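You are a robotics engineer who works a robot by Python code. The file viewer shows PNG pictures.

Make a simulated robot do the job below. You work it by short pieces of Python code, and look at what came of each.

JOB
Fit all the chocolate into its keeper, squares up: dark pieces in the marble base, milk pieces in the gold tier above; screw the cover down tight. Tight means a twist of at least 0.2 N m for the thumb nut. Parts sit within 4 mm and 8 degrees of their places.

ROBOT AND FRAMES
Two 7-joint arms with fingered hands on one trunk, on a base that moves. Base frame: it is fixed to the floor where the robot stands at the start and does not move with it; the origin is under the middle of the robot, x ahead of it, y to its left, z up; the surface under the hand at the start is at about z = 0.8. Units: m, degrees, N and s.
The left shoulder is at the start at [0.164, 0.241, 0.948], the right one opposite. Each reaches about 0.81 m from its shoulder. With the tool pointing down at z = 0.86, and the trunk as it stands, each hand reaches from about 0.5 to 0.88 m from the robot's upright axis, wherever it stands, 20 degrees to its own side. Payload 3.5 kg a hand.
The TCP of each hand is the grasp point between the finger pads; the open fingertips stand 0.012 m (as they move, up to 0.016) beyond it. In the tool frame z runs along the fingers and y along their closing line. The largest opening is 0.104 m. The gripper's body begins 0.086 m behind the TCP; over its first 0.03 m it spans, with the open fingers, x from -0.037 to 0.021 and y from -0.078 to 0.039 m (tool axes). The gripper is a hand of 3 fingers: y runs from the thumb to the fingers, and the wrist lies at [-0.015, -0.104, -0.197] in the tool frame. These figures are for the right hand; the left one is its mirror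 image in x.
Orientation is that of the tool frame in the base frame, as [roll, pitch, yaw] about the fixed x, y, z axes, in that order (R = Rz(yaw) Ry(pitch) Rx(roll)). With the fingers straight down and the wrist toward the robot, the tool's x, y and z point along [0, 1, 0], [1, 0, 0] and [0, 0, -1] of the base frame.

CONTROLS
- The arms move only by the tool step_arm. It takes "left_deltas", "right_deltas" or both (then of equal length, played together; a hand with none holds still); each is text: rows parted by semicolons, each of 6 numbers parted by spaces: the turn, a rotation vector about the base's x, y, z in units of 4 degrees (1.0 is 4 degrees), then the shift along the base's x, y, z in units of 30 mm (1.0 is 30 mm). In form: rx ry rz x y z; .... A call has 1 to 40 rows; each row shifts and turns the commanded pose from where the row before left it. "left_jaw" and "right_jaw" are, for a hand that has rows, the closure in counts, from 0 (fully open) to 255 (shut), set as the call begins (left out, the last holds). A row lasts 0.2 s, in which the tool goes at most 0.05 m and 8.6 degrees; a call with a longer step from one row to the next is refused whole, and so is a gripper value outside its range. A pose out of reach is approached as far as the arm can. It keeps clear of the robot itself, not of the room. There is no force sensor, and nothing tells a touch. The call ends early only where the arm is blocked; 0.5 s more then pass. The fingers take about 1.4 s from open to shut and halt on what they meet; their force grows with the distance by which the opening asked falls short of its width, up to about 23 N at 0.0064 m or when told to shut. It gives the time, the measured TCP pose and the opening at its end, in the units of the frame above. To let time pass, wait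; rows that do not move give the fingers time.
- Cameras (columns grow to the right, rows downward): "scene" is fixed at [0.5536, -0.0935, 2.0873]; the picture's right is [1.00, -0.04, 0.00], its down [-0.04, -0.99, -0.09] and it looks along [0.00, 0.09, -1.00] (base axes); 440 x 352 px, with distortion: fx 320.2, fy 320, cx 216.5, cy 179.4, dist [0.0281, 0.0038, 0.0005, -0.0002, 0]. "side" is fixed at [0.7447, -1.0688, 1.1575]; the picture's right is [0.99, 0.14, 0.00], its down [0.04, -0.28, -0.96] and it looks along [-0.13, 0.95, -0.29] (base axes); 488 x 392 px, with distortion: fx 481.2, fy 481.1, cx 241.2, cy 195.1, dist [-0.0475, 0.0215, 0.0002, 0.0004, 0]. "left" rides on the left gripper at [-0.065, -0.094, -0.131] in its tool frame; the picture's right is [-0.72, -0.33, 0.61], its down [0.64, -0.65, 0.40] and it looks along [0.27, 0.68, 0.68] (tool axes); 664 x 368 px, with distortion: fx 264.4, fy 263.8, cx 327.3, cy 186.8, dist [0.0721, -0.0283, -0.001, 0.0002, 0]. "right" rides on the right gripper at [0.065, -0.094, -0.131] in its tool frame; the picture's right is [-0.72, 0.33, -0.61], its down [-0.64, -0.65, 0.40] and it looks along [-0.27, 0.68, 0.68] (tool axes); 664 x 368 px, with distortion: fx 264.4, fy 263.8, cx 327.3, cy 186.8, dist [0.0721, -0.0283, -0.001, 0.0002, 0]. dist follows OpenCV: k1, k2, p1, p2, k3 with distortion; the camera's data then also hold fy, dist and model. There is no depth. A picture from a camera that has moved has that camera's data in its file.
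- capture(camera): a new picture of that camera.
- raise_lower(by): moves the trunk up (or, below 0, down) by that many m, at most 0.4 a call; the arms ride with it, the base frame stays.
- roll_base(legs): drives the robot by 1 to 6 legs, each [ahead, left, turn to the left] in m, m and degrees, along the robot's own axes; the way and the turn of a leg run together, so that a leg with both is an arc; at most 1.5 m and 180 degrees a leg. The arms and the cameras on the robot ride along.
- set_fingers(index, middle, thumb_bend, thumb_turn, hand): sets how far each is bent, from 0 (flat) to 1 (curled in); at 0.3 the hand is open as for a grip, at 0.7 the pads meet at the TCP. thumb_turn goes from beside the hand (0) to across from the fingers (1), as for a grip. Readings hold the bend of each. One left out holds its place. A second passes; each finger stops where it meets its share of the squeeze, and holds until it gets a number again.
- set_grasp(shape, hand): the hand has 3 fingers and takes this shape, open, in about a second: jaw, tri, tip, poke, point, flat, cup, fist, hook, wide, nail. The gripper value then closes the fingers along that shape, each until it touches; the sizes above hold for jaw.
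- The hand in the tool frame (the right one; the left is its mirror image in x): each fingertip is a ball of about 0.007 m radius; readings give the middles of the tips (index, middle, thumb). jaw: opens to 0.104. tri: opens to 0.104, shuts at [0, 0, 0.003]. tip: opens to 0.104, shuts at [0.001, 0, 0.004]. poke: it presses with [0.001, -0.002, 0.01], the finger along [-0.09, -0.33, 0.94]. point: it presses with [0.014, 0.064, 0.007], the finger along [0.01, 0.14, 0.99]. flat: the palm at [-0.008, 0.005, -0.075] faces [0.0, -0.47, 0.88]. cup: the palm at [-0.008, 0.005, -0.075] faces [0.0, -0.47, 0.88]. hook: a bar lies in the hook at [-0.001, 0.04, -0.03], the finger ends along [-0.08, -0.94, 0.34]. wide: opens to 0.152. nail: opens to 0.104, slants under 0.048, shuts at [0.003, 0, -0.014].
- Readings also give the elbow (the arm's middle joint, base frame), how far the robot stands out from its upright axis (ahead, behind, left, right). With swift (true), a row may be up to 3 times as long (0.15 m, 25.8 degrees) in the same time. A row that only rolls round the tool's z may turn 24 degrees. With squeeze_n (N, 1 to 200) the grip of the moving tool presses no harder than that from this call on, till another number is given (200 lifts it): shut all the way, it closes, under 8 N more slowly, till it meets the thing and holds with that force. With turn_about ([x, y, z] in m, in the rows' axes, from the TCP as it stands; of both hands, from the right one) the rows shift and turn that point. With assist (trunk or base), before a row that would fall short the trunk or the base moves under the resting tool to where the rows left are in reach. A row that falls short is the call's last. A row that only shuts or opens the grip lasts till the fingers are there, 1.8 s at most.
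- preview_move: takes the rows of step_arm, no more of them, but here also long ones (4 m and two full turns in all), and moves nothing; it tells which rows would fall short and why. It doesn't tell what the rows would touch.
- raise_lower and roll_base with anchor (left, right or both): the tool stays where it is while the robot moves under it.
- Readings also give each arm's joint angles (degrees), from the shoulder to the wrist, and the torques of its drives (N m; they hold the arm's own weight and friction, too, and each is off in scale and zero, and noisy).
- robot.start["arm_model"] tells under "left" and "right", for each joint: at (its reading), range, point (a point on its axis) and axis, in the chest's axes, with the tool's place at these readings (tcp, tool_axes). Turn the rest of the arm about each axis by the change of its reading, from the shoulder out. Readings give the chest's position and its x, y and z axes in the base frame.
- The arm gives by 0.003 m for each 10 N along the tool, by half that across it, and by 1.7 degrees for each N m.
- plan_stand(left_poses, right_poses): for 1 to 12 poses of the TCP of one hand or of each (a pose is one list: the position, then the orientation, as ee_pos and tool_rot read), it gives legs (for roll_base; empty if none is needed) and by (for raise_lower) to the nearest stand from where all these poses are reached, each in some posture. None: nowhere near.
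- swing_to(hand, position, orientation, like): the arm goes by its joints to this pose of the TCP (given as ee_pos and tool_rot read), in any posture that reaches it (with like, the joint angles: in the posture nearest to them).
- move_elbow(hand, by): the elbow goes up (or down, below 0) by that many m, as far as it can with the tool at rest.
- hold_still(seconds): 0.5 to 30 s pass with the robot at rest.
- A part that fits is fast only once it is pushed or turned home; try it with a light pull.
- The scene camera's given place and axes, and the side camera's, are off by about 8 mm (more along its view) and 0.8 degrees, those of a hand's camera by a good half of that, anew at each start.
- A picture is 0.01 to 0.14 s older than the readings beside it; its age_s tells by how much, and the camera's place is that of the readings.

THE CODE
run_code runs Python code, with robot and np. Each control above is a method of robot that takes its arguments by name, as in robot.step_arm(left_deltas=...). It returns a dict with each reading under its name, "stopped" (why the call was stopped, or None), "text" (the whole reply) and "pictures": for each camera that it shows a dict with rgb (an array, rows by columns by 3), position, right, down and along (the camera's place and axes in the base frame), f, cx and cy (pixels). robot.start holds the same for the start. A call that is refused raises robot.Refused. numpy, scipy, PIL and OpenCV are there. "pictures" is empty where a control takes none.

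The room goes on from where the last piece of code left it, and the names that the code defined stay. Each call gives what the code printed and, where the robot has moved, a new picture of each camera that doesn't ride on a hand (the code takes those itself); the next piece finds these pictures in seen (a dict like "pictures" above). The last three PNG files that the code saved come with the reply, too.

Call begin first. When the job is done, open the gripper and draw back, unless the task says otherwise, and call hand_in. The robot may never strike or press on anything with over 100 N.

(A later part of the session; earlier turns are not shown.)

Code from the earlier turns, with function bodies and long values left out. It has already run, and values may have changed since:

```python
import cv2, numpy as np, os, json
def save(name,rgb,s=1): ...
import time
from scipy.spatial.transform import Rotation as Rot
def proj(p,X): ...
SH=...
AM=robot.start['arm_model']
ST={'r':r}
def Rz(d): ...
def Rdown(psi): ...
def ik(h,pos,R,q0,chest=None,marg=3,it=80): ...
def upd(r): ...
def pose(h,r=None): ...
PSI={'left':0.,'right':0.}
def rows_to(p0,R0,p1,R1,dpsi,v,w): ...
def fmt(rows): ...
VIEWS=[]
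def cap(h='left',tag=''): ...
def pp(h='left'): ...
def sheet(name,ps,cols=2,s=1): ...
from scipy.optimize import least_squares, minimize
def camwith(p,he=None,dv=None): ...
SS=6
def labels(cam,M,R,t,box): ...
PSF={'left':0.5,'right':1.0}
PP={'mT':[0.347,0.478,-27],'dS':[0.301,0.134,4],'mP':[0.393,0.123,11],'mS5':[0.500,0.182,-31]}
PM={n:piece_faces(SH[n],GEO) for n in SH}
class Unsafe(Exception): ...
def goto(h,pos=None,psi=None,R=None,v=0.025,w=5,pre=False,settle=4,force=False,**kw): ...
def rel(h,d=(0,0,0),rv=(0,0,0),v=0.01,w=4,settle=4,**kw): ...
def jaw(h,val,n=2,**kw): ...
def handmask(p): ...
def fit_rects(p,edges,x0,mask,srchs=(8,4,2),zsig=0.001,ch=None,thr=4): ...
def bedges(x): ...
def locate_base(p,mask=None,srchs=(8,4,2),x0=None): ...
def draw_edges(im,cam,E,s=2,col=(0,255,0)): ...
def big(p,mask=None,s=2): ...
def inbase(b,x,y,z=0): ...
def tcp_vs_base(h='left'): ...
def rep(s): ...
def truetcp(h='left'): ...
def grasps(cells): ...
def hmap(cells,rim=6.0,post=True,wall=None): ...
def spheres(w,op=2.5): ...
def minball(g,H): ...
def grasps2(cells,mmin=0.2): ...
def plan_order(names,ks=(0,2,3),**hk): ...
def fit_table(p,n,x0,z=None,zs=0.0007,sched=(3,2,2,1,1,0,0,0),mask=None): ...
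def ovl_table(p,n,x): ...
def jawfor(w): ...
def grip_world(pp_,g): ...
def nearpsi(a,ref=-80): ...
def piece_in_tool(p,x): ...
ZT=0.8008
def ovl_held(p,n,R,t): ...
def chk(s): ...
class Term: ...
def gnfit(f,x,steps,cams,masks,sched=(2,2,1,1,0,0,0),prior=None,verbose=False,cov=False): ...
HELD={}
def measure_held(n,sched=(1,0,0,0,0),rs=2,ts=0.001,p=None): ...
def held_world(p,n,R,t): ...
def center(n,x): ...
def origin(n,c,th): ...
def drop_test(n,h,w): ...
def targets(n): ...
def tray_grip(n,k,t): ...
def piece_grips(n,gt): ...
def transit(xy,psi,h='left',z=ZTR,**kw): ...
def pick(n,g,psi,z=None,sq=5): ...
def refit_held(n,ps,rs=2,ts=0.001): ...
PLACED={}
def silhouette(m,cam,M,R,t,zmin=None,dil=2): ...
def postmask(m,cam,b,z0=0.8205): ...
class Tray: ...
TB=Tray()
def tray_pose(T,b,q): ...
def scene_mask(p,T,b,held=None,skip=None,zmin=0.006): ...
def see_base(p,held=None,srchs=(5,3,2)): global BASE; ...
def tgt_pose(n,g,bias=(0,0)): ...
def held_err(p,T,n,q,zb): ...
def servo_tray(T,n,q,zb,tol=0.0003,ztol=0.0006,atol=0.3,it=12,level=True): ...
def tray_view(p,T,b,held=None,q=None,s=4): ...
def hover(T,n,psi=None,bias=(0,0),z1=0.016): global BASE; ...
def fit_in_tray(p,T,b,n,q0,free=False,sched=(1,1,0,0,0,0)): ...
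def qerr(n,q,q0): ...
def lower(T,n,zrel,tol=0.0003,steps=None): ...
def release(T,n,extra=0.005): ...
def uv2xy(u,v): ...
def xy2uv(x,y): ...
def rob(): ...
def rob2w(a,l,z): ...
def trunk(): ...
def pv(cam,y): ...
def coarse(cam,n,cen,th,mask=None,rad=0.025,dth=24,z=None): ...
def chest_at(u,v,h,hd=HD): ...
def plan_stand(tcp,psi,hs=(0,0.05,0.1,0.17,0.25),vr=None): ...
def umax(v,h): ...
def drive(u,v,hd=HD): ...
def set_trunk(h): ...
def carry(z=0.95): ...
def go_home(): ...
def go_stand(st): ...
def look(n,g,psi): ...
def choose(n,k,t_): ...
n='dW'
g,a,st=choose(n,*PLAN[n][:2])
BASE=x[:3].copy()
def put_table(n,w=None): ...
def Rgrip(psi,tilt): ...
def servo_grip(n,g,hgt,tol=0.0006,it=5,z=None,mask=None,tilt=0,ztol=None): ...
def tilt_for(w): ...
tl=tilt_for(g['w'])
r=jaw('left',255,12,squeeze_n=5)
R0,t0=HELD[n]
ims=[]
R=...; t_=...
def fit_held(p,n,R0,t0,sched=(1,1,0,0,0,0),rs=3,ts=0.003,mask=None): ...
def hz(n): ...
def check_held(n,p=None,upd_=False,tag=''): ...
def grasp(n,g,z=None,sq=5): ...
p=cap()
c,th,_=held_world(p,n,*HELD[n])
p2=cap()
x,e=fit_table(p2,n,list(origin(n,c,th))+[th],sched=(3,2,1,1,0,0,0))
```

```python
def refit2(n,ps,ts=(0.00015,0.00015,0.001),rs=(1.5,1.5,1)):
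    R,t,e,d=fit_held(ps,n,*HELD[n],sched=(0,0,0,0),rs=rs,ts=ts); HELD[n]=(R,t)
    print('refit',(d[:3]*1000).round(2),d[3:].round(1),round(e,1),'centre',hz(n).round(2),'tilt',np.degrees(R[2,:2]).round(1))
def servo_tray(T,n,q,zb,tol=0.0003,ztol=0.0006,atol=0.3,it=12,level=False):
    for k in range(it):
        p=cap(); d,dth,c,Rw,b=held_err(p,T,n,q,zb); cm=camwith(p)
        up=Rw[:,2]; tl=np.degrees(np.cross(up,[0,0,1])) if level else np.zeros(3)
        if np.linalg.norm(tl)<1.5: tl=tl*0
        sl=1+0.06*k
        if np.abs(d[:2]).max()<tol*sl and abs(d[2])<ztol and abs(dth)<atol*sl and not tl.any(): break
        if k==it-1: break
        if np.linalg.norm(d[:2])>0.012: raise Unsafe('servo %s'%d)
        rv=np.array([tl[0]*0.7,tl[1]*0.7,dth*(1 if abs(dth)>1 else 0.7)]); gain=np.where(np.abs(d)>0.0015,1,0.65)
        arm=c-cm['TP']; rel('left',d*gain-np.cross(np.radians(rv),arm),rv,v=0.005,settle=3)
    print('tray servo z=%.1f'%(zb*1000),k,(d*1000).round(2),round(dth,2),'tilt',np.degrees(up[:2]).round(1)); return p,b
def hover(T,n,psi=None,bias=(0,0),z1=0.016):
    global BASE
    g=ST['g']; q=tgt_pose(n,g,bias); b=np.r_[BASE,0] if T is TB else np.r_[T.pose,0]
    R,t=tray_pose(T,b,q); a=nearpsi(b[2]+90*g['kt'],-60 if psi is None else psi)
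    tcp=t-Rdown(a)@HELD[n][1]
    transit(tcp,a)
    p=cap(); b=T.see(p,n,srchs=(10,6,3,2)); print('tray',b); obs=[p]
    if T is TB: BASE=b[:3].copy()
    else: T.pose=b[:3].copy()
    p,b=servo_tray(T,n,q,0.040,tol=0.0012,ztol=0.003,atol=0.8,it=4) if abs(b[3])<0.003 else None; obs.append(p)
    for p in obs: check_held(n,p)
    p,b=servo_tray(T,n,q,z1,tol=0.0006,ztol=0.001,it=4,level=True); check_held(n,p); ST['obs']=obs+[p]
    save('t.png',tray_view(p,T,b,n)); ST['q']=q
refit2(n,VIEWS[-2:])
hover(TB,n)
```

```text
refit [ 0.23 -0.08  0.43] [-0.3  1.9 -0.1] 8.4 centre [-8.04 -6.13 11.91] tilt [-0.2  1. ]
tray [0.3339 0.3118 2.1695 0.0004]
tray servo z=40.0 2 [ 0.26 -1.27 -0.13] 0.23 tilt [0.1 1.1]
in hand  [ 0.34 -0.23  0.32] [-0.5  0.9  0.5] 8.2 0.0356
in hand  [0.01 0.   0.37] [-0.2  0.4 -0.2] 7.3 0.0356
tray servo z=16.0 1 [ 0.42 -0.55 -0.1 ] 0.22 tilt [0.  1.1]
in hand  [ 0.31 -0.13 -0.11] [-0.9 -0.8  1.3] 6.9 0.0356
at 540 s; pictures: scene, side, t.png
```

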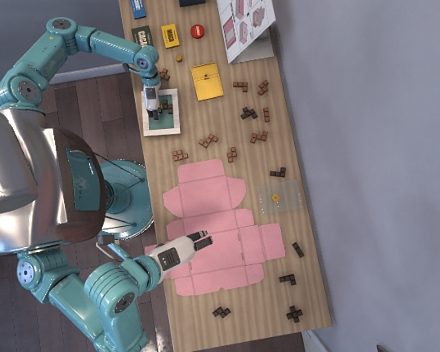

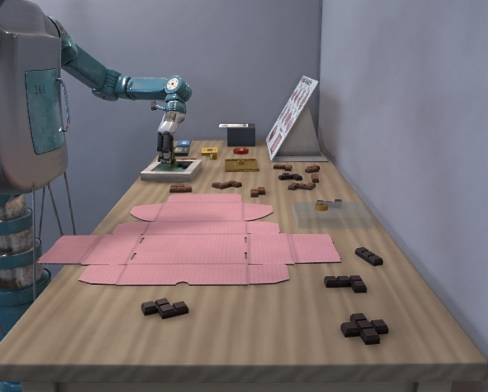

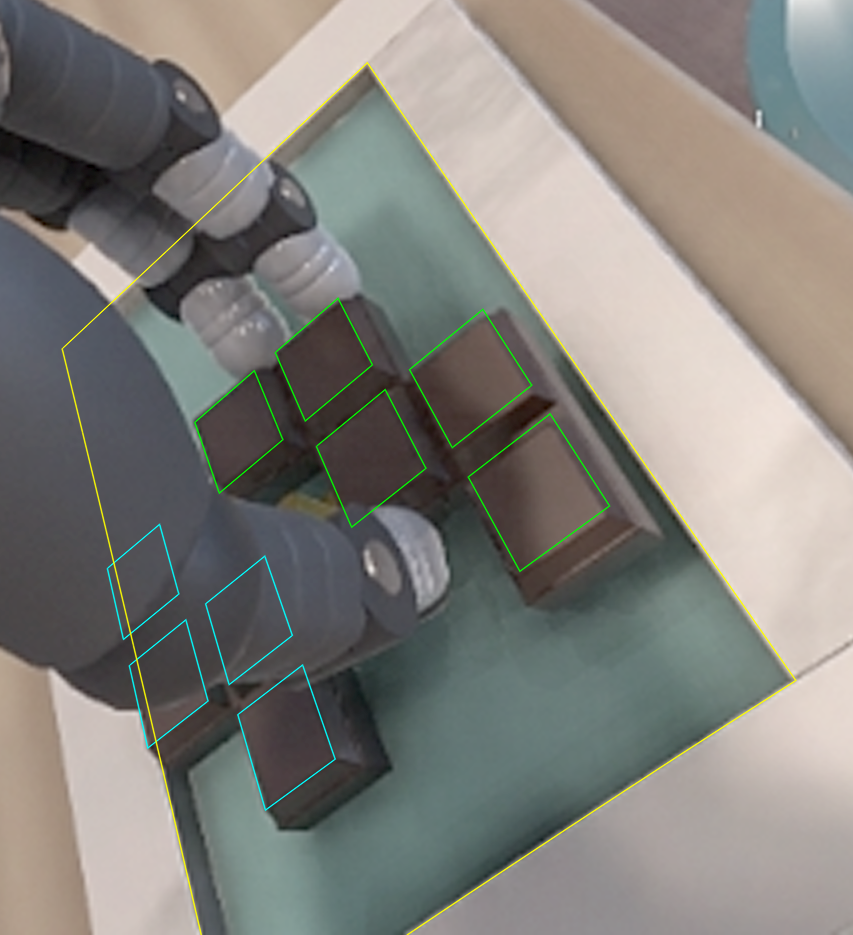

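```python
def lower(T,n,zrel,tol=0.0003,steps=None):
    q=ST['q']
    for zb in (steps or ([0.0125] if zrel<0.009 else [])+([0.007] if zrel<0.004 else [])):
        servo_tray(T,n,q,zb,tol=0.0004,ztol=0.001,it=5)
    p,b=servo_tray(T,n,q,zrel,tol=tol,ztol=0.0005,it=12); check_held(n,p); print(ST['r']['left_joint torques'])
    ST['tv']=tray_view(p,T,b,n)
def release(T,n,extra=0.005):
    q=ST['q']; g=ST['g']
    jaw('left',jawfor(g['w']/1000+extra),5); PLACED[n]=q.copy()
    p=cap(); b=T.see(p); x,e=fit_in_tray(p,T,b,n,q); print('released',qerr(n,x,q),round(e,1))
    rel('left',(0,0,0.012),v=0.004,settle=1); rel('left',(0,0,0.062),v=0.015)
    p=cap(); b=T.see(p); x,e=fit_in_tray(p,T,b,n,q); print('from above',qerr(n,x,q),round(e,1)); PLACED[n]=x
    save('u.png',tray_view(p,T,b))
refit2(n,ST['obs'],ts=(0.0003,0.0003,0.0005))
lower(TB,n,0.0012); release(TB,n)
```

```text
refit [ 0.41 -0.1   0.4 ] [0.4 1.2 0.3] 8.7 centre [-7.53 -6.27 12.31] tilt [-1.4  0.6]
tray servo z=12.5 4 [-1.09 -0.5  -0.77] -0.03 tilt [-1.1  0.7]
tray servo z=7.0 3 [-0.32 -0.42  0.03] -0.08 tilt [-1.1  0.7]
tray servo z=1.2 7 [ 0.33 -0.36 -0.06] -0.12 tilt [-1.1  0.6]
in hand  [ 0.14 -0.04 -0.13] [-0.2  0.1  0.5] 10.6 0.0356
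[9.52, 5.98, 6.29, 2.1, 0.78, 0.13, 0.12]
released [ 0.03  0.62 -0.94] 9.1
from above [ 0.07  0.73 -0.38] 7.9
at 558 s; pictures: scene, side, u.png
```

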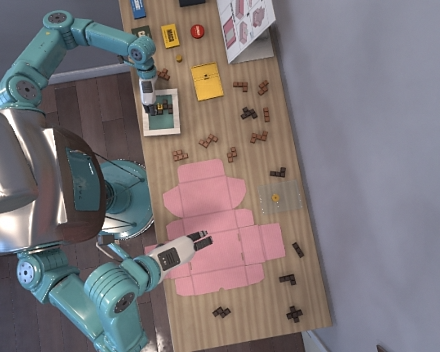

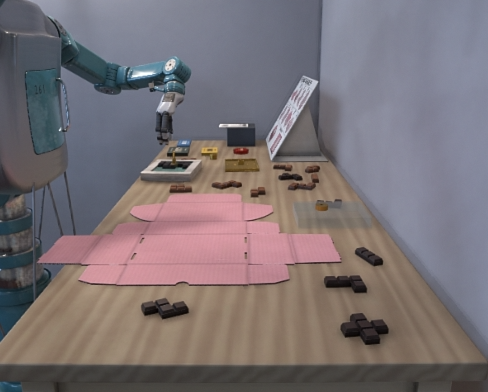

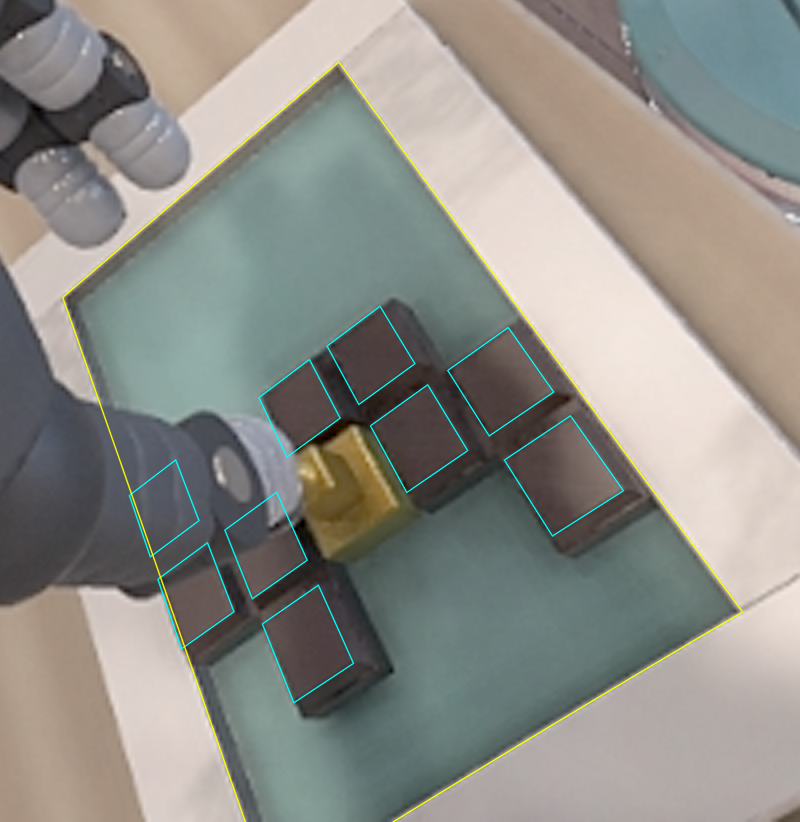

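```python
def tray_model(T,n,q,dz=0,tilt=(0,0)):
    cen=np.r_[np.mean(SH[n],0)*0.02,0]; R0=Rz(q[2]); c=np.r_[q[:2],dz]+R0@cen
    R=Rot.from_rotvec(np.radians([tilt[0],tilt[1],0])).as_matrix()@R0; t=c-R@cen; M=PM[n]
    return dict(V=M['V']@R.T+t,N=M['N']@R.T,lay=M['lay']*2,cl=M['cl'],cen=M['cen']@R.T+t)
def static_model(T,skip,near=None):
    Ms=[]; k=24
    for n,q in PLACED.items():
        if n==skip or n[0]!=T.pre: continue
        M=tray_model(T,n,q); cl=M['cl'].copy(); kk=int(round(q[2]/90))
        keep=np.ones(len(cl),bool) if near is None else np.min(np.abs(M['V'].mean(1)[:,None,:2]-near[None]).max(2),1)<0.042
        s=cl<4; cl[s]=14+(cl[s]+kk)%4; s=M['cl']==4; cl[s]=18; s=(M['cl']>4)&(M['cl']<9); cl[s]=19+(M['cl'][s]-5+kk)%4
        for i in np.where((M['cl']>=9)&keep)[0]: cl[i]=k; k+=1
        M['cl']=cl; Ms.append({a:b[keep] for a,b in M.items()})
    V=[];N=[];lay=[];cl=[]; a,b=0.0505,0.0705; w=T.wall; h=T.rim
    ci=[(-a,-b),(a,-b),(a,b),(-a,b)]; co=[(-a-w,-b-w),(a+w,-b-w),(a+w,b+w),(-a-w,b+w)]
    for i in range(4):
        j=(i+1)%4; V.append([ci[i]+(0,),ci[j]+(0,),ci[j]+(h,),ci[i]+(h,)]); N.append([(0,1,0),(-1,0,0),(0,-1,0),(1,0,0)][i]); lay.append(-1); cl.append(k); k+=1
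        V.append([ci[i]+(h,),ci[j]+(h,),co[j]+(h,),co[i]+(h,)]); N.append((0,0,1)); lay.append(1); cl.append(k); k+=1
    Ms.append(dict(V=np.array(V,float),N=np.array(N,float),lay=np.array(lay),cl=np.array(cl),cen=np.zeros((8,3))))
    return {a:np.concatenate([M[a] for M in Ms]) for a in Ms[0]}
TB.wall=0.0225; TB.rim=0.006
_T=Term
class Term(_T):
    def __init__(s,cam,M,R,t,mask=None,marg=4,extra=0):
        if 'nown' in M:
            own={k:v[:M['nown']] for k,v in M.items() if k!='nown'}
            sil=silhouette(np.zeros(cam['rgb'].shape[:2],np.uint8),cam,own,R,t,dil=marg-1); mask=(sil==0).astype(np.uint8)|(0 if mask is None else mask)
            s.cam=cam; s.own=own
        s.init2(cam,M,R,t,mask,marg,extra)
    def init2(s,cam,M,R,t,mask,marg,extra):
        s.cam=cam; uv=proj(cam,M['V'][:M.get('nown',9999)]@R.T+t).reshape(-1,2); H,W=cam['rgb'].shape[:2]
        a=np.maximum(np.floor(uv.min(0))-marg-4,0).astype(int); b=np.minimum(np.ceil(uv.max(0))+marg+5,[W,H]).astype(int)
        s.ok=(b-a).min()>8 and uv.min()>-5000
        if not s.ok: return
        s.box=box=(a[0],a[1],b[0]-a[0],b[1]-a[1]); s.sig=np.hypot(PSF.get(cam.get('h'),0.7),extra)
        I=(cam['rgb'][a[1]:b[1],a[0]:b[0]].astype(np.float32)/255)**0.7*255
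        s.I=cv2.GaussianBlur(I,(0,0),extra) if extra else I
        s.n=int(M['cl'].max())+2; C=s.cover(M,R,t)
        fg=1-C[...,0]; sil=(fg>0.5).astype(np.uint8); reg=cv2.dilate(sil,cv2.getStructuringElement(cv2.MORPH_ELLIPSE,(2*marg+1,2*marg+1)))>0
        n0=(C[...,1:15].sum(2)>0.5).sum(); mk=np.ones_like(reg) if mask is None else mask[a[1]:b[1],a[0]:b[0]]==0
        reg&=mk; s.reg=reg; s.ok=reg.sum()>max(60,0.25*n0)
        if not s.ok: return
        yy,xx=np.mgrid[:box[3],:box[2]]; sp=10+3*extra
        cy,cx=np.mgrid[0:box[3]+sp:sp,0:box[2]+sp:sp]; cy=cy.ravel(); cx=cx.ravel()
        hat=lambda d,sp: np.maximum(0,1-np.abs(d)/sp)
        Bb=hat(xx[reg][:,None]-cx,sp)*hat(yy[reg][:,None]-cy,sp); kb=(Bb*C[reg][:,:1]).sum(0)>0.3; Bb=Bb[:,kb]
        xr=(xx[reg]-box[2]/2)/40; yr=(yy[reg]-box[3]/2)/40; Cr=C[reg]
        use=[k for k in range(1,s.n) if Cr[:,k].sum()>0.5]; cols=[Bb*Cr[:,:1],Cr[:,:1]]; lam=[0.05]*Bb.shape[1]+[1e-3]; s.bas=[]
        for k in use:
            w=Cr[:,k]; mx,my=(w*xr).sum()/w.sum(),(w*yr).sum()/w.sum(); b_=np.c_[np.ones_like(xr),xr-mx,yr-my]
            s.bas.append((k,mx,my)); cols.append(b_*w[:,None]); lam+=[0.1,1.,1.]
        cols.append(1-Cr[:,:1]); lam.append(1e-3)
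        s.A=A=np.hstack(cols); s.lam=np.diag(lam); y=s.I[reg]; w=np.ones(len(A))
        for _ in range(3):
            Aw=A*w[:,None]; co=np.linalg.solve(Aw.T@A+s.lam,Aw.T@y); r=A@co-y; w=1/(1+(r**2).mean(1)/36)
        s.w=w; s.r=r; nb=Bb.shape[1]; s.Bf=Bb@co[:nb]+co[nb]; s.F={}
        for j,(k,mx,my) in enumerate(s.bas):
            s.F[k]=np.c_[np.ones_like(xr),np.clip(xr-mx,-1.5,1.5),np.clip(yr-my,-1.5,1.5)]@co[nb+1+3*j:nb+4+3*j]+co[-1]
        s.F[0]=s.Bf; s.mu=co[-1]; s.Aw=A*w[:,None]; s.Hi=np.linalg.inv(s.Aw.T@A+s.lam)
        s.FF=np.stack([s.F[k] if k in s.F else np.broadcast_to(s.mu,s.Bf.shape) for k in range(s.n)],1).astype(np.float32)
    def cover(s,M,R,t):
        L=labels(s.cam,M,R,t,s.box); h,w=s.box[3],s.box[2]
        if not hasattr(s,'pix'): s.pix=((np.arange(h*SS)//SS)[:,None]*w+(np.arange(w*SS)//SS)[None]).astype(np.int32)*s.n
        C=np.bincount((s.pix+L).ravel(),minlength=h*w*s.n).reshape(h,w,s.n).astype(np.float32)/SS**2
        return cv2.GaussianBlur(C,(0,0),s.sig)
    def pred(s,M,R,t): return np.einsum('pk,pkc->pc',s.cover(M,R,t)[s.reg],s.FF)
def fit_multi(T,n,views,free=True,sched=(1,0,0,0)):
    q0=PLACED[n]; near=(np.array(SH[n])*0.02)@Rz(q0[2])[:2,:2].T+q0[:2]; S=static_model(T,n,near)
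    cams=[camwith(p) for p,b in views]; masks=[postmask(handmask(p),c,b if T is TB else np.r_[BASE,0],z0=T.zf) for (p,b),c in zip(views,cams)]
    def f(x,i):
        M=tray_model(T,n,x[:3],*((x[3],x[4:6]) if free else())); no=len(M['cl']); M={k:np.concatenate([M[k],S[k]]) for k in S}; M['nown']=no; b=views[i][1]
        return M,Rz(b[2]),np.array([b[0],b[1],T.zf+b[3]])
    k=6 if free else 3
    return gnfit(f,np.r_[q0,0,0,0][:k],[1.5e-4,1.5e-4,0.3,1.5e-4,0.5,0.5][:k],cams,masks,sched=sched,prior=[0.003,0.003,5,0.003,5,5][:k])
def nominal(n):
    q=PLACED[n]; return min([np.r_[(d[0]-2)*0.02,(d[1]-3)*0.02,q[2]+(90*k-q[2]+180)%360-180] for k,d in targets(n)],key=lambda a:abs(a[2]-q[2]))
def fit_in_tray(p,T,b,n,q0,sched=(1,1,0,0,0)): return fit_multi(T,n,[(p,b)],False,sched)
def survey(T,names=None,psis=(-10,-85,-160),z=0.905):
    b=BASE if T is TB else T.pose; views=[]
    if abs(PSI['left']-psis[0])>abs(PSI['left']-psis[-1]): psis=psis[::-1]
    for a in psis:
        c=np.r_[b[:2],0]+Rdown(a)@[0.05,0.015,0]
        transit(c,a,z=z); p=cap(); views.append((p,T.see(p)))
    ST['views']=views; refit_all(T,views,names)
    ims=[cv2.resize(tray_view(p,T,b,s=3),(600,600)) for p,b in views]; sheet('s.png',ims,len(ims))
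def refit_all(T,views,names=None):
    for n in names or [m for m in PLACED if m[0]==T.pre]:
        x,e=fit_multi(T,n,views); PLACED[n]=x[:3]; print(n,'xy,deg',qerr(n,x[:3],nominal(n)),'z %.2f'%(x[3]*1000),'tilt',x[4:].round(1),round(e,1))
t=time.time(); survey(TB); print(time.time()-t)
```

```text
dS xy,deg [0.67 0.18 0.07] z -0.17 tilt [0.4 0.5] 7.9
dW xy,deg [-0.53  0.53 -0.61] z 0.07 tilt [-0.5  0.1] 9.0
24.74272584915161
at 570 s; pictures: scene, side, s.png
```

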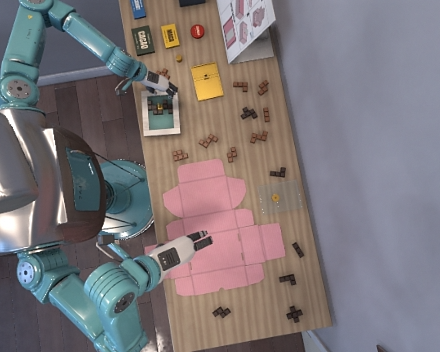

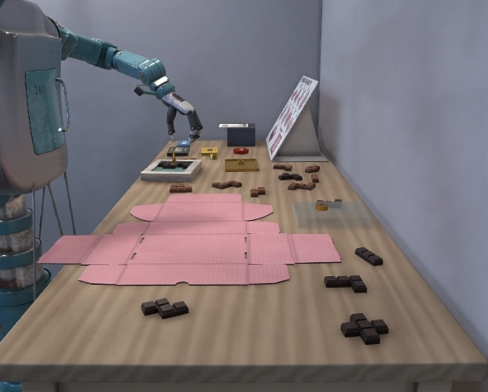

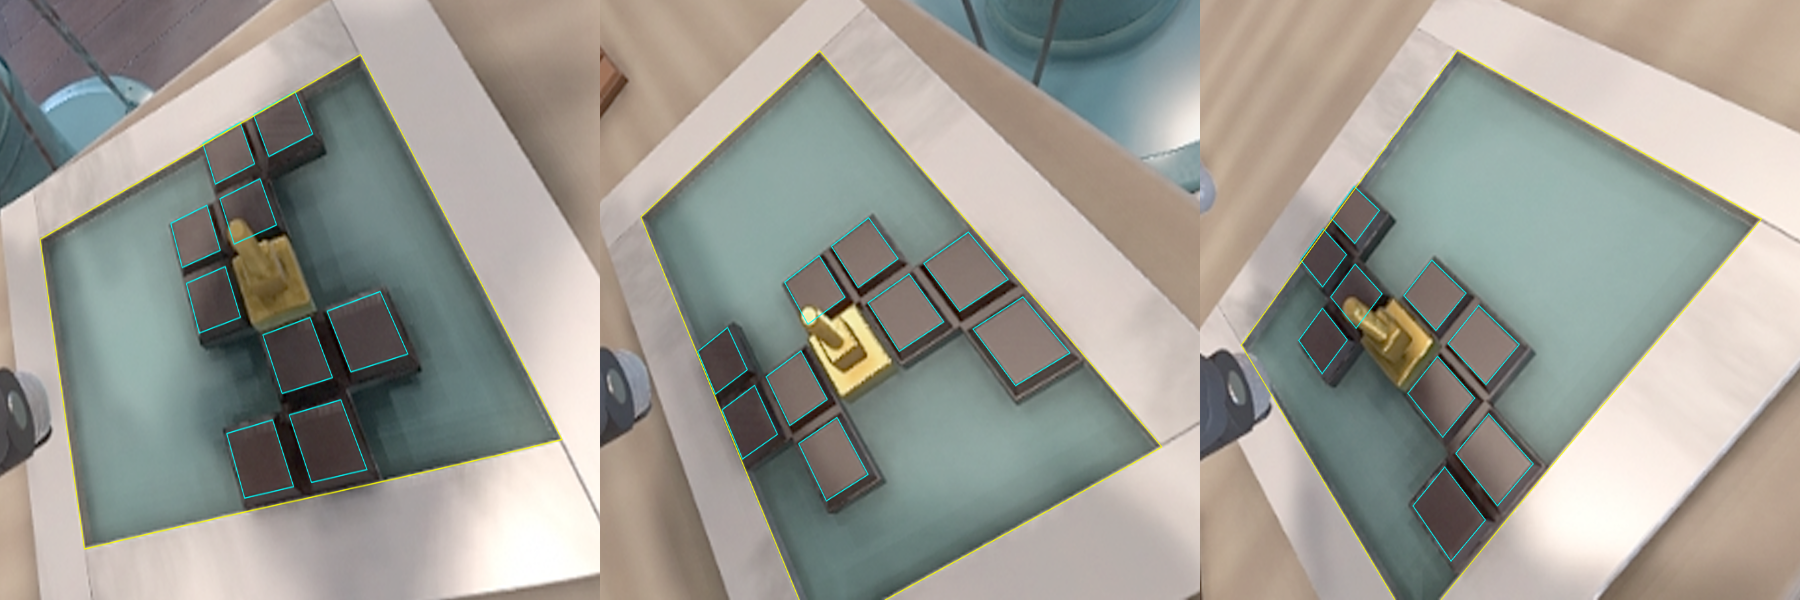

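```python
def boxes(n):
    S=set(SH[n]); B=[]
    for (x,y) in S:
        B.append((x*20,y*20,9.5,9.5))
        if (x+1,y) in S: B.append((x*20+10,y*20,19.5,9.5))
        if (x,y+1) in S: B.append((x*20,y*20+10,9.5,19.5))
    return np.array(B,float)
def outline(n):
    V=PM[n]['V'][PM[n]['lay']==0][:,:2,:2]*1000; return np.unique(V.reshape(-1,2).round(3),axis=0)
OUT={n:outline(n) for n in SH}; BOX={n:boxes(n) for n in SH}
def sdf(B,Pt):
    d=np.abs(Pt[:,None]-B[None,:,:2])-B[None,:,2:]; return (np.linalg.norm(np.maximum(d,0),axis=2)+np.minimum(d.max(2),0)).min(1)
def xf(q,Pt): return Pt@Rz(q[2])[:2,:2].T+np.array(q[:2])*1000
def ixf(q,Pt): return (Pt-np.array(q[:2])*1000)@Rz(q[2])[:2,:2]
def gaps(n,q,others,half=(50.4,70.4),post=9.5):
    Pw=xf(q,OUT[n]); G={'wall':np.r_[half[0]-np.abs(Pw[:,0]),half[1]-np.abs(Pw[:,1])]}
    G['post']=np.r_[sdf(np.array([[0,20,post,post]]),Pw),sdf(BOX[n],ixf(q,np.array([(a*post,20+b*post) for a in(-1,1) for b in(-1,1)])))]
    for m,qm in others.items():
        if m!=n and m[0]==n[0]: G[m]=np.r_[sdf(BOX[m],ixf(qm,Pw)),sdf(BOX[n],ixf(q,xf(qm,OUT[m])))]
    return G
def best_target(n,g,wf=0.35,**kw):
    q0=tgt_pose(n,g); fut={m:tgt_pose(m,dict(tgt=targets(m)[0])) for m in SH if m[0]==n[0] and m not in PLACED and m!=n}
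    cen=np.r_[np.mean(SH[n],0)*0.02,0]
    def Q(x): return np.r_[q0[:2]+(Rz(q0[2])@cen-Rz(q0[2]+x[2])@cen)[:2]+x[:2]/1000,q0[2]+x[2]]
    def cost(x):
        c=sum(np.exp(-v.clip(-2,9)/0.3).sum() for v in gaps(n,Q(x),PLACED,**kw).values())
        return c+wf*sum(np.exp(-v.clip(-2,9)/0.3).sum() for k,v in gaps(n,Q(x),fut,**kw).items() if k in fut)+0.01*(x**2).sum()
    x=minimize(cost,np.zeros(3),method='Powell').x; q=Q(x)
    print('target offset',x.round(2),{k:round(float(v.min()),2) for k,v in gaps(n,q,PLACED,**kw).items() if v.min()<4}); return q
for g in piece_grips('dZ',tray_grip('dZ',1,-16)): best_target('dZ',g); print(g,grip_world(PP['dZ'],g))
pp()
print(goto('left',(0.308,0.36,0.905),92,pre=True))
print(robot.preview_move(left_deltas=fmt(rows_to(*pose('left'),np.array([0.308,0.36,0.905]),Rdown(92),92-PSI['left'],0.025,5)+[np.array([0,0,0,0,0,-0.8])]*3))['text'])
```

```text
target offset [ 0.23  0.28 -0.24] {'wall': 0.49, 'post': 1.16, 'dS': 1.41, 'dW': 0.61}
{'k': 1, 't': np.float64(-16.0), 'w': np.float64(39.0), 'm': np.float64(4.300000000000001), 'off': np.float64(4.0), 'c': array([ 16., -10.]), 'tgt': (0, array([0, 6])), 'kt': 1} (array([ 0.5517, -0.4902,  0.    ]), np.float64(124.0))
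target offset [ 0.23  0.28 -0.24] {'wall': 0.49, 'post': 1.16, 'dS': 1.41, 'dW': 0.61}
{'k': 3, 't': np.float64(-16.0), 'w': np.float64(39.0), 'm': np.float64(4.300000000000001), 'off': np.float64(4.0), 'c': array([ 24., -10.]), 'tgt': (2, array([2, 5])), 'kt': 1} (array([ 0.5583, -0.4858,  0.    ]), np.float64(304.0))
570.4 [0.3585, 0.3576, 0.9032] [179.9, 0.3, 80.3] [60.4, 77.8, -72.0, 127.1, 49.7, -49.5, 41.0] 0.0427
(True, np.float64(8.3), np.float64(0.0), array([  85.,   52.,  -98.,  127.,   60., -115.,  158.]), 'every row is in reach')
every row is in reach
left fingertips at the last pose, as now bent (base frame): [[0.314, 0.39, 0.83], [0.297, 0.389, 0.83], [0.308, 0.331, 0.831]]
at 570 s; pictures: scene, side
```

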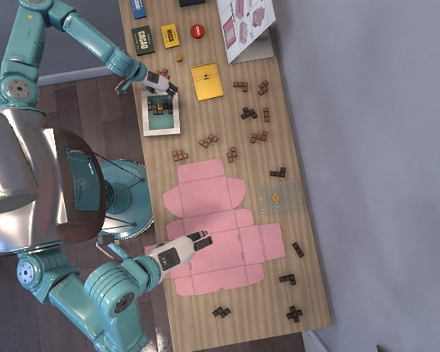

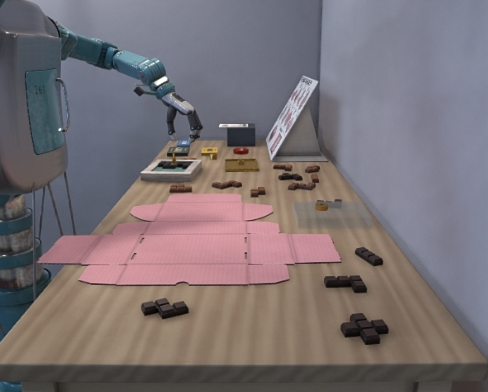

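```python
def stand_scores(tcp,psi,zs=(0.905,0.835),hs=(0.25,0.32,0.38),vs=(-0.3,-0.2,-0.1,0,0.1,0.2,0.3),us=(-0.02,-0.1)):
    lo,hi=np.array(AM['left']['range']).T; out=[]
    for h in hs:
        for u in us:
            for v in vs:
                ch=chest_at(u,v,h); q=np.array([60,55,-60,100,100,-70,-40.]); sc=1e9; ok=True
                for a in np.linspace(-60,psi,6): q,ok=ik('left',np.array([tcp[0],tcp[1],zs[0]]),Rdown(a),q,ch,it=40,marg=0)
                for z in zs:
                    q,ok=ik('left',np.array([tcp[0],tcp[1],z]),Rdown(psi),q,ch,it=40,marg=0)
                    sc=min(sc,np.minimum(q-lo,hi-q).min(),q[3]-25,abs(q[5])-15) if ok else -99
                out.append((round(sc),u,v,h,q.round()))
    out.sort(key=lambda o:-o[0]); return out
for a in(92,-178,2):
    o=stand_scores((0.31,0.36),a); print(a,[x for x in o if x[1:4]==(-0.02,0,0.25)])
    for x in o[:5]: print('   ',x)
```

```text
92 [(1, -0.02, 0, 0.25, array([  79.,   52., -105.,  122.,   52., -107.,  161.]))]
    (30, -0.02, -0.2, 0.38, array([ 27.,  56., -59.,  79.,  25., -77., 119.]))
    (24, -0.02, -0.2, 0.32, array([ 29.,  66., -56.,  96.,  30., -84., 121.]))
    (23, -0.1, -0.2, 0.32, array([ 42.,  54., -59.,  76.,  29., -83., 111.]))
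    (18, -0.1, -0.1, 0.38, array([ 34.,  34., -53.,  65.,  16., -86., 114.]))
    (14, -0.1, -0.2, 0.25, array([ 44.,  64., -52.,  94.,  34., -93., 111.]))
-178 [(0, -0.02, 0, 0.25, array([  68.,   49.,  -80.,   91.,   93., -108., -143.]))]
    (14, -0.02, 0.3, 0.32, array([  65.,   -6.,  -93.,   43.,   97.,  -96., -136.]))
    (12, -0.02, 0.2, 0.32, array([  64.,   14.,  -90.,   64.,   94.,  -98., -135.]))
    (12, -0.02, 0.1, 0.38, array([  55.,   17.,  -87.,   46.,   86.,  -96., -155.]))
    (10, -0.02, 0.3, 0.25, array([  74.,    4.,  -88.,   69.,  100., -100., -118.]))
    (7, -0.02, 0.2, 0.38, array([  57.,    0.,  -93.,   32.,   92.,  -94., -153.]))
2 [(3, -0.02, 0, 0.25, array([ 36.,  82., -67., 133.,  20., -49.,  70.]))]
    (43, -0.1, 0.2, 0.38, array([ 30.,  25., -64.,  86.,   8., -58.,  58.]))
    (34, -0.1, 0.1, 0.38, array([ 28.,  39., -61.,  89.,  16., -49.,  53.]))
    (33, -0.1, 0.3, 0.38, array([ 34.,  10., -70.,  75.,   4., -62.,  64.]))
    (32, -0.1, 0.2, 0.32, array([ 38.,  32., -68., 102.,  12., -69.,  63.]))
    (32, -0.02, 0.3, 0.38, array([ 23.,  14., -69.,  92.,  -6., -71.,  66.]))
at 570 s; pictures: none, as the robot has not moved
```

```python
def pick(n,g,psi,z=None,sq=5):
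    zz=ZT if z is None else z
    c,a=grip_world(PP[n],g); psi=nearpsi(a,psi); w=jawfor(g['w']/1000+0.014)
    if pose('left')[0][2]>0.88 or np.linalg.norm((pose('left')[0]-c)[:2])>0.05: transit(c,psi,left_jaw=w)
    goto('left',(c[0],c[1],zz+0.05),psi,v=0.015,left_jaw=w)
    p=cap(); x,e=fit_table(p,n,PP[n],z=zz,sched=(3,3,2,2,1,1,0,0)); print('seen',round(e,1),'moved',((x[:2]-PP[n][:2])*1000).round(1))
    if e>9: save('a.png',ovl_table(p,n,x)); raise Unsafe('bad fit')
    PP[n]=list(x[:3]); c,a=grip_world(x,g); c[2]=x[3]+0.026; cm=camwith(p)
    rel('left',c-cm['TP'],np.degrees(Rot.from_matrix(Rdown(a)@cm['TR'].T).as_rotvec()),v=0.01)
    servo_grip(n,g,0.017,tol=0.002,it=2,z=zz)
    grasp(n,g,z=zz,sq=sq); obs=[VIEWS[-1]]
    for dz in(0.015,0.02):
        rel('left',(0,0,dz),v=0.008); obs.append(cap())
    refit2(n,obs)
HOME=(-0.02,0.15); HH=0.32
def go_home(home=None,h=None):
    carry(); set_trunk(h or HH); drive(*(home or HOME))
    if pose('left')[0][2]>0.97: carry()
def go_stand(st):
    _,u,v,h=st[:4]; carry(); 
    if trunk()<0.24: set_trunk(0.25)
    drive(u,v); set_trunk(h)
for m in('dZ','dJ','dX','dI'): PP[m][0]-=0.010; PP[m][1]+=0.007
n='dZ'; g=piece_grips('dZ',tray_grip('dZ',1,-16))[1]; c,a=grip_world(PP[n],g); a=nearpsi(a); st=plan_stand(c,a,hs=(0.25,0.32))[0]; print(a,st)
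go_stand(st); look(n,g,a); pick(n,g,a)
```

```text
-56.0 (np.float64(26.30877239949685), -0.04, np.float64(-0.697), 0.32, array([ 59.,  32., -83.,  64.,  96., -38., -46.]), 23)
stand [-0.0463 -0.6813] 7.6
trunk 0.32 left z 1.0213 elbow [0.2395, -0.2264, 1.1521]
582.0 [0.5481, -0.4769, 0.9048] [179.9, -0.2, 34.1] [52.6, 33.8, -56.0, 81.5, 73.8, -58.7, -31.5] 0.0535
look [ 0.524  -0.4827 33.5882  0.8007] 5.6 vs guess [1.2 1. ] -0.4
seen 6.6 moved [ 0.8 -0.5]
servo 1 [-0.7 -1.6 -0.2] [-0.3 -0.2 -0.2] 7.2
servo 2 [0.4 0.2 0.4] [ 0.2 -0.1  0.1] 7.3
dtorque [-1.29 -0.09 -0.62 -0.19 -0.04 -0.1  -0.03]
free height 11.92 TP z 0.8134 [[-0.009, 0.0231, 0.0038], [0.0092, 0.0228, 0.0039], [-0.0001, -0.0272, 0.0037]]
closed [-3.78 -2.1  11.16] 6.9
in hand lifted [-0.01  0.11  0.67] [ 1.5 -0.6  0.2] 6.9 0.0335
refit [0.03 0.11 0.17] [-0.2  0.1  0. ] 6.6 centre [-3.8  -1.99 12.  ] tilt [ 0.3 -1.4]
at 600 s; pictures: scene, side, l.png, a.png
```

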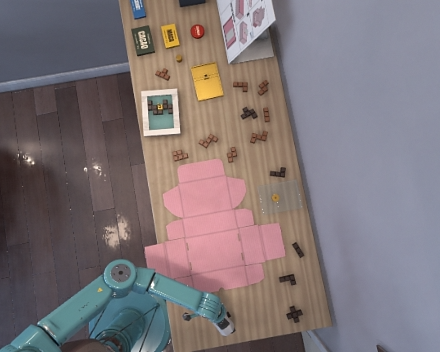

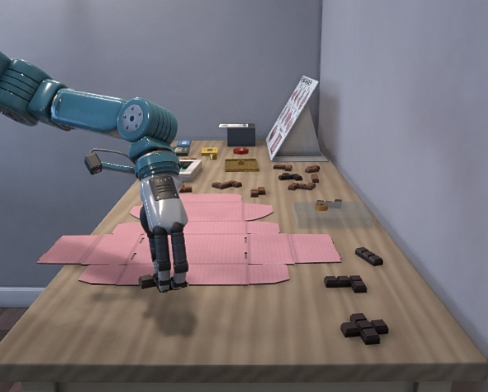

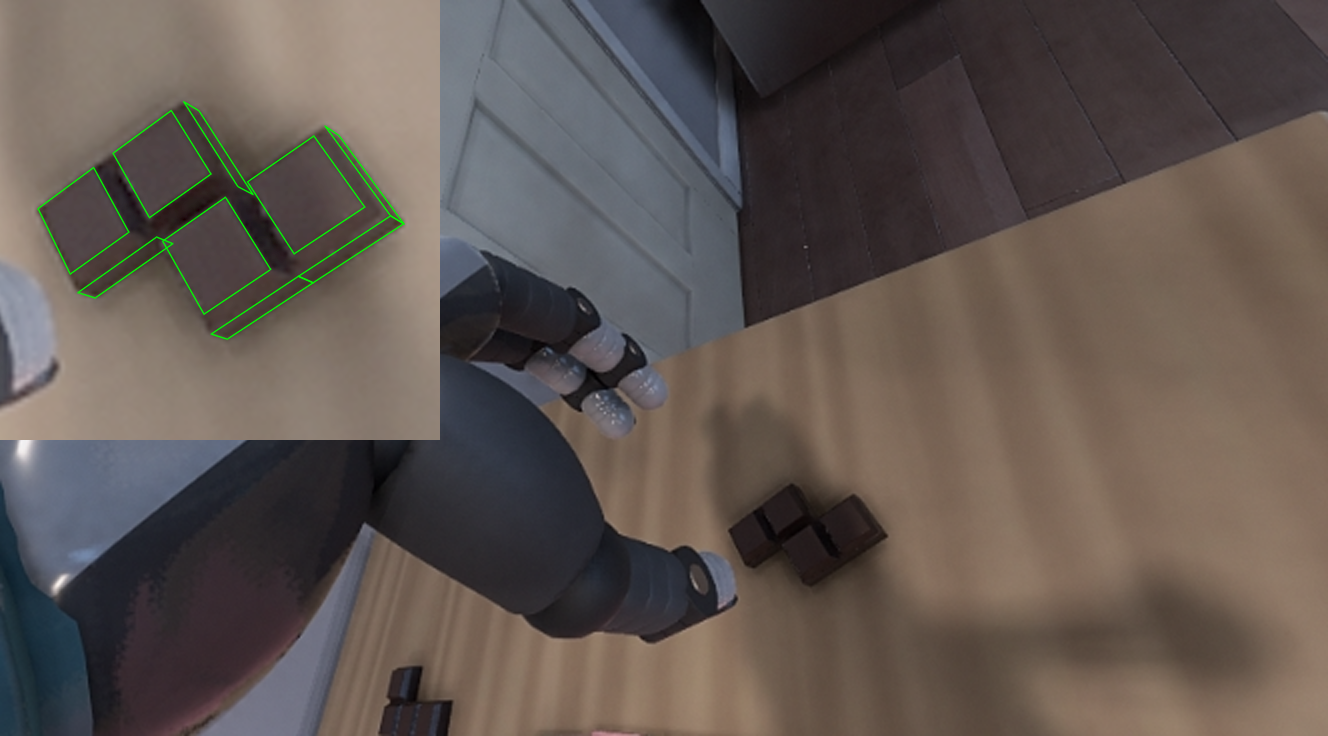

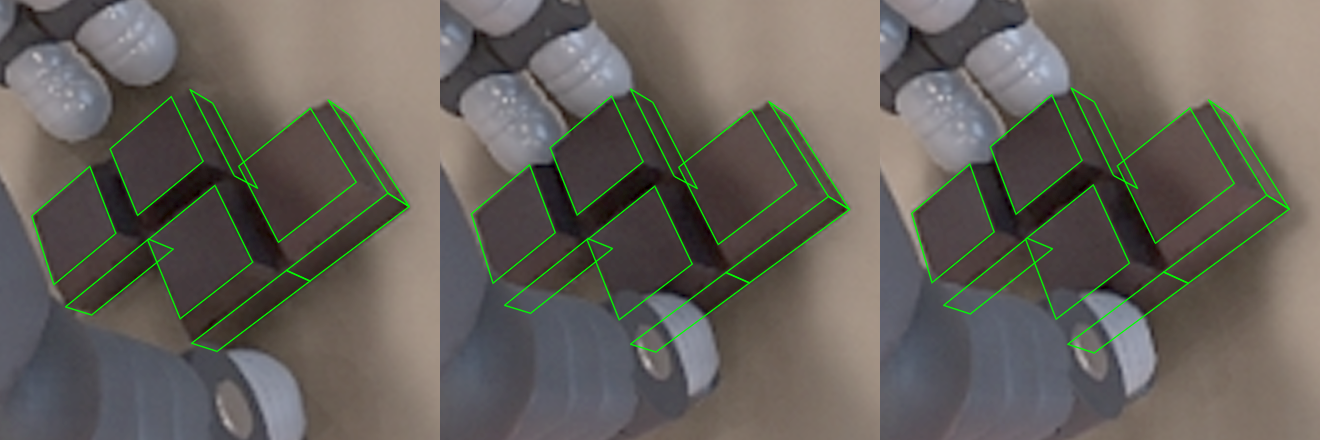

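```python
def grasp(n,g,z=None,sq=5):
    p,x=servo_grip(n,g,0.0120,tol=0.0006,ztol=0.0006,it=5,z=z); cm=camwith(p); h0=cm['TP'][2]-x[3]; ims=[ovl_table(p,n,x)]
    tq0=np.array(ST['r']['left_joint torques'])
    jaw('left',255,10,squeeze_n=2); push=(h0-0.0110)+0.0016
    for k in range(3):
        rel('left',(0,0,-push),v=0.001); push=0.0011
        p=cap(); cm=camwith(p); x1,e=fit_table(p,n,x,z=cm['TP'][2]-0.0110,zs=0.002,sched=(2,1,1,0,0,0)); fh=(cm['TP'][2]-x1[3])*1000
        print('free height',round(fh,2),'TP z',cm['TP'][2].round(4),'dtorque',(np.array(ST['r']['left_joint torques'])-tq0).round(2))
        if fh<11.25: break
    r=jaw('left',255,4,squeeze_n=sq); p=cap(); cm=camwith(p)
    x1,e=fit_table(p,n,x1,z=cm['TP'][2]-0.0110,zs=0.0002,sched=(1,0,0,0)); HELD[n]=piece_in_tool(p,x1); ST['g']=g; print('closed',hz(n).round(2),round(e,1)); ims.append(ovl_table(p,n,x1))
    rel('left',(0,0,0.010),v=0.002)
    p,R,t,e,d=check_held(n,upd_=True,tag='lifted'); ims.append(ovl_held(p,n,R,t)); ST['gi']=ims
    if d[2]>0.0015 or e>9.5: sheet('a.png',ims,3); raise Unsafe('grip')
STG=(0.48,0.27)
def stage(n,psi):
    transit(STG,psi); goto('left',(STG[0],STG[1],0.835),psi,v=0.015); check_held(n,tag='staged')
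go_home(); stage(n,-10); put_table(n)
gs=piece_grips(n,tray_grip(n,2,-120)); g=min(gs,key=lambda g:abs(nearpsi(grip_world(PP[n],g)[1])+90)); print(g)
rel('left',(0,0,0.035),v=0.012); pick(n,g,-100); sheet('a.png',ST['gi'],3)
print(goto('left',(0.30,0.37,0.905),-178,pre=True))
```

```text
stand [-0.0177  0.1522] 7.5
in hand staged [0.04 0.1  1.23] [1.  0.5 0.3] 5.3 0.033
put dZ [0.4756 0.2645 0.8012] 79.2 5.5
{'k': 2, 't': np.float64(-120.0), 'w': np.float64(39.0), 'm': np.float64(0.29999999999999716), 'off': np.float64(-10.0), 'c': array([10.,  0.]), 'tgt': (0, array([0, 6])), 'kt': 2}
seen 6.1 moved [ 0.4 -0.5]
servo 1 [-0.1 -0.2 -0.6] [-0.1  0.1 -0.2] 5.3
servo 1 [-0.1 -0.4  0.5] [ 0.   0.1 -0.2] 5.7
free height 10.74 TP z 0.8124 dtorque [-0.76 -0.39 -0.32 -0.12 -0.28  0.02 -0.04]
closed [10.19 -9.91 10.93] 5.5
in hand lifted [-0.02 -0.07  1.07] [-0.6 -0.9 -0.6] 4.9 0.0358
refit [-0.21 -0.25 -0.18] [ 0.3 -0.9  0.2] 5.2 centre [  9.8  -10.21  11.82] tilt [ 0.3 -1.8]
(True, np.float64(3.6), np.float64(6.1), array([  63.,   29.,  -77.,   87.,   92., -109., -126.]), 'every row is in reach')
at 636 s; pictures: scene, side, a.png
```

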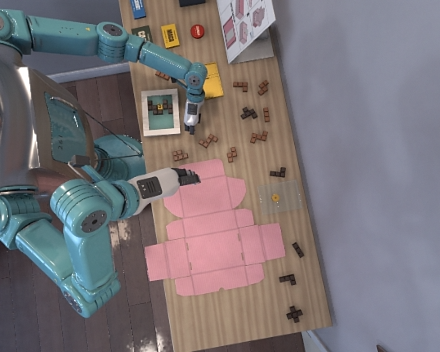

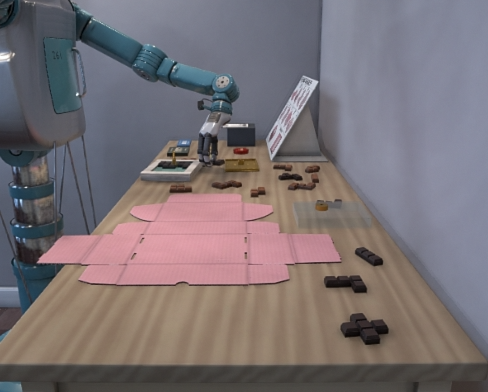

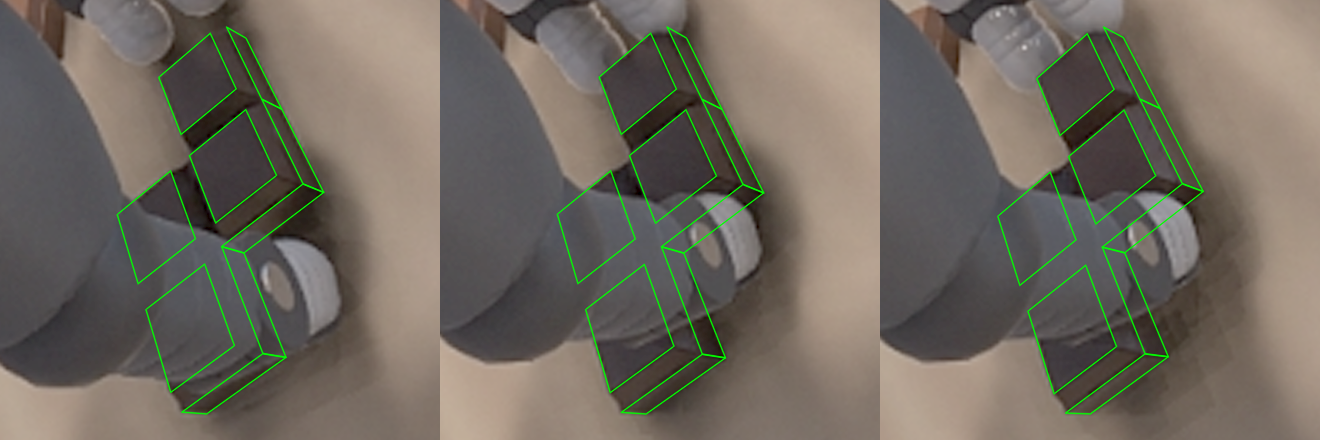

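```python
def hover(T,n,psi=None,q=None,z1=0.016):
    global BASE
    g=ST['g']; q=best_target(n,g) if q is None else q; b=np.r_[BASE,0] if T is TB else np.r_[T.pose,0]
    R,t=tray_pose(T,b,q); a=nearpsi(b[2]+90*g['kt'],-60 if psi is None else psi)
    tcp=t-Rdown(a)@HELD[n][1]
    transit(tcp,a)
    p=cap(); b=T.see(p,n,srchs=(10,6,3,2)); print('tray',b); obs=[p]
    if T is TB: BASE=b[:3].copy()
    else: T.pose=b[:3].copy()
    if abs(b[3])>0.003: raise Unsafe('tray z')
    p,b=servo_tray(T,n,q,0.040,tol=0.0012,ztol=0.003,atol=0.8,it=4); obs.append(p)
    for p in obs: check_held(n,p)
    p,b=servo_tray(T,n,q,z1,tol=0.0006,ztol=0.001,it=4,level=True); check_held(n,p); ST['obs']=obs+[p]
    save('t.png',tray_view(p,T,b,n,s=3)); ST['q']=q
hover(TB,n); pp()
```

```text
target offset [ 0.23  0.28 -0.24] {'wall': 0.49, 'post': 1.16, 'dS': 1.41, 'dW': 0.61}
tray [ 0.3337  0.3102  2.0745 -0.0001]
tray servo z=40.0 1 [-0.76 -0.63  0.01] -0.05 tilt [ 0.9 -2.2]
in hand  [ 0.34 -0.34 -0.05] [-0.9 -1.4  1.1] 9.3 0.0357
in hand  [ 0.4  -0.27  0.13] [-1.  -1.5  1. ] 8.8 0.0357
tray servo z=16.0 2 [0.47 0.49 0.28] -0.08 tilt [-0.2 -0.6]
in hand  [ 0.19 -0.2   0.39] [-1.4 -0.7  1.1] 6.2 0.0347
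646.5 [0.3005, 0.3713, 0.8481] [-179.5, -1.3, -88.2] [63.7, 27.7, -86.6, 79.7, 92.5, -98.6, -132.9] 0.0347
at 647 s; pictures: scene, side, t.png
```

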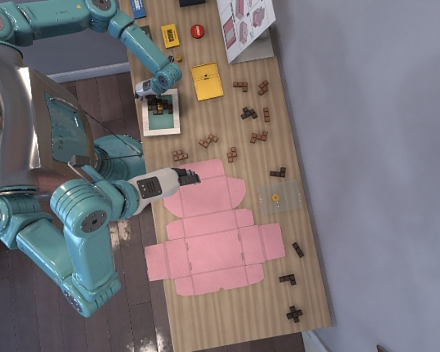

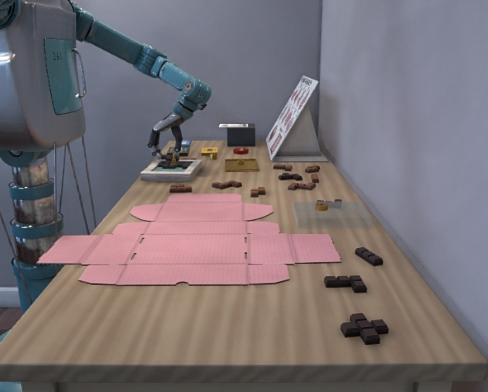

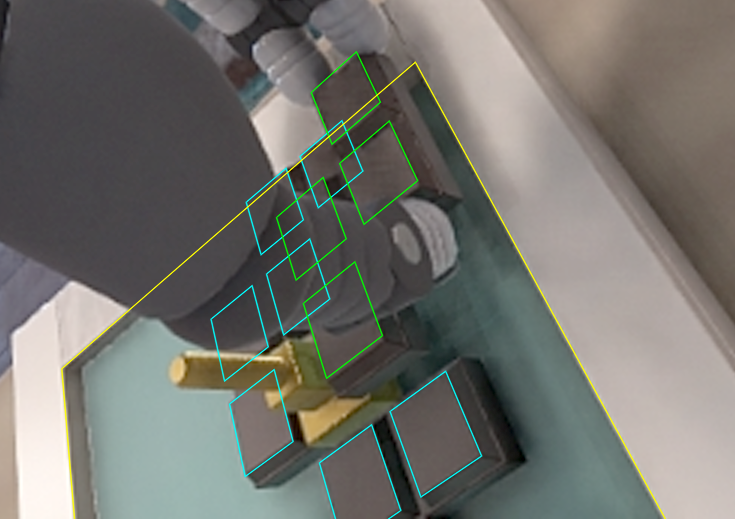

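```python
def fingerchains(rd,h):
    T=np.array(rd[h+'_fingertips']); sx=1 if h=='left' else -1; out=[]
    for i in(0,1):
        t=T[i]; k=np.clip((0.059-t[1])/0.042,0,1.3); a=np.radians(5+42*k)
        if t[2]<-0.03: out.append([(t,.008),(t+[0,0.02,0.012],.009),(t+[0,0.04,0.0],.009)]); continue
        t=t+[0,0.0005,-0.001]
        j1=t+0.017*np.array([0,np.sin(a),-np.cos(a)]); j2=j1+0.025*np.array([0,np.sin(a*0.5),-np.cos(a*0.5)])
        out.append([(t,.0070),(j1,.0085),(j2,.009),(np.array([t[0]-0.003*sx,0.028,-0.078]),.011)])
    t=T[2].copy(); t[0]*=0.4; t[2]=0.0022; k=np.clip((0.059+t[1])/0.042,0,1.3); a=np.radians(-5+32*k)
    j1=t+0.019*np.array([0,-np.sin(a),-np.cos(a)]); j2=np.array([0,-0.046+0.011*k,-0.046])
    out.append([(t,.0074),(j1,.0082),(j2,.0095),(np.array([0,-0.036+0.008*k,-0.06]),.012),(np.array([0,-0.015,-0.085]),.013)])
    return out
sel=[VIEWS[-1],ST['obs'][0]]+[v for v in VIEWS if v['h']=='left' and v['rd']['left_shape']=='tri' and v['rd']['left_width']<0.021][:1]+[v for v in VIEWS if v['h']=='left' and v['rd']['left_shape']=='tri' and v['rd']['left_width']>0.06][:1]
sheet('a.png',[(255*(big(v,handmask(v),4)[620:1400,880:1620]/255.)**0.6).astype(np.uint8) for v in sel],2)
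```

```text
at 647 s; pictures: a.png
```

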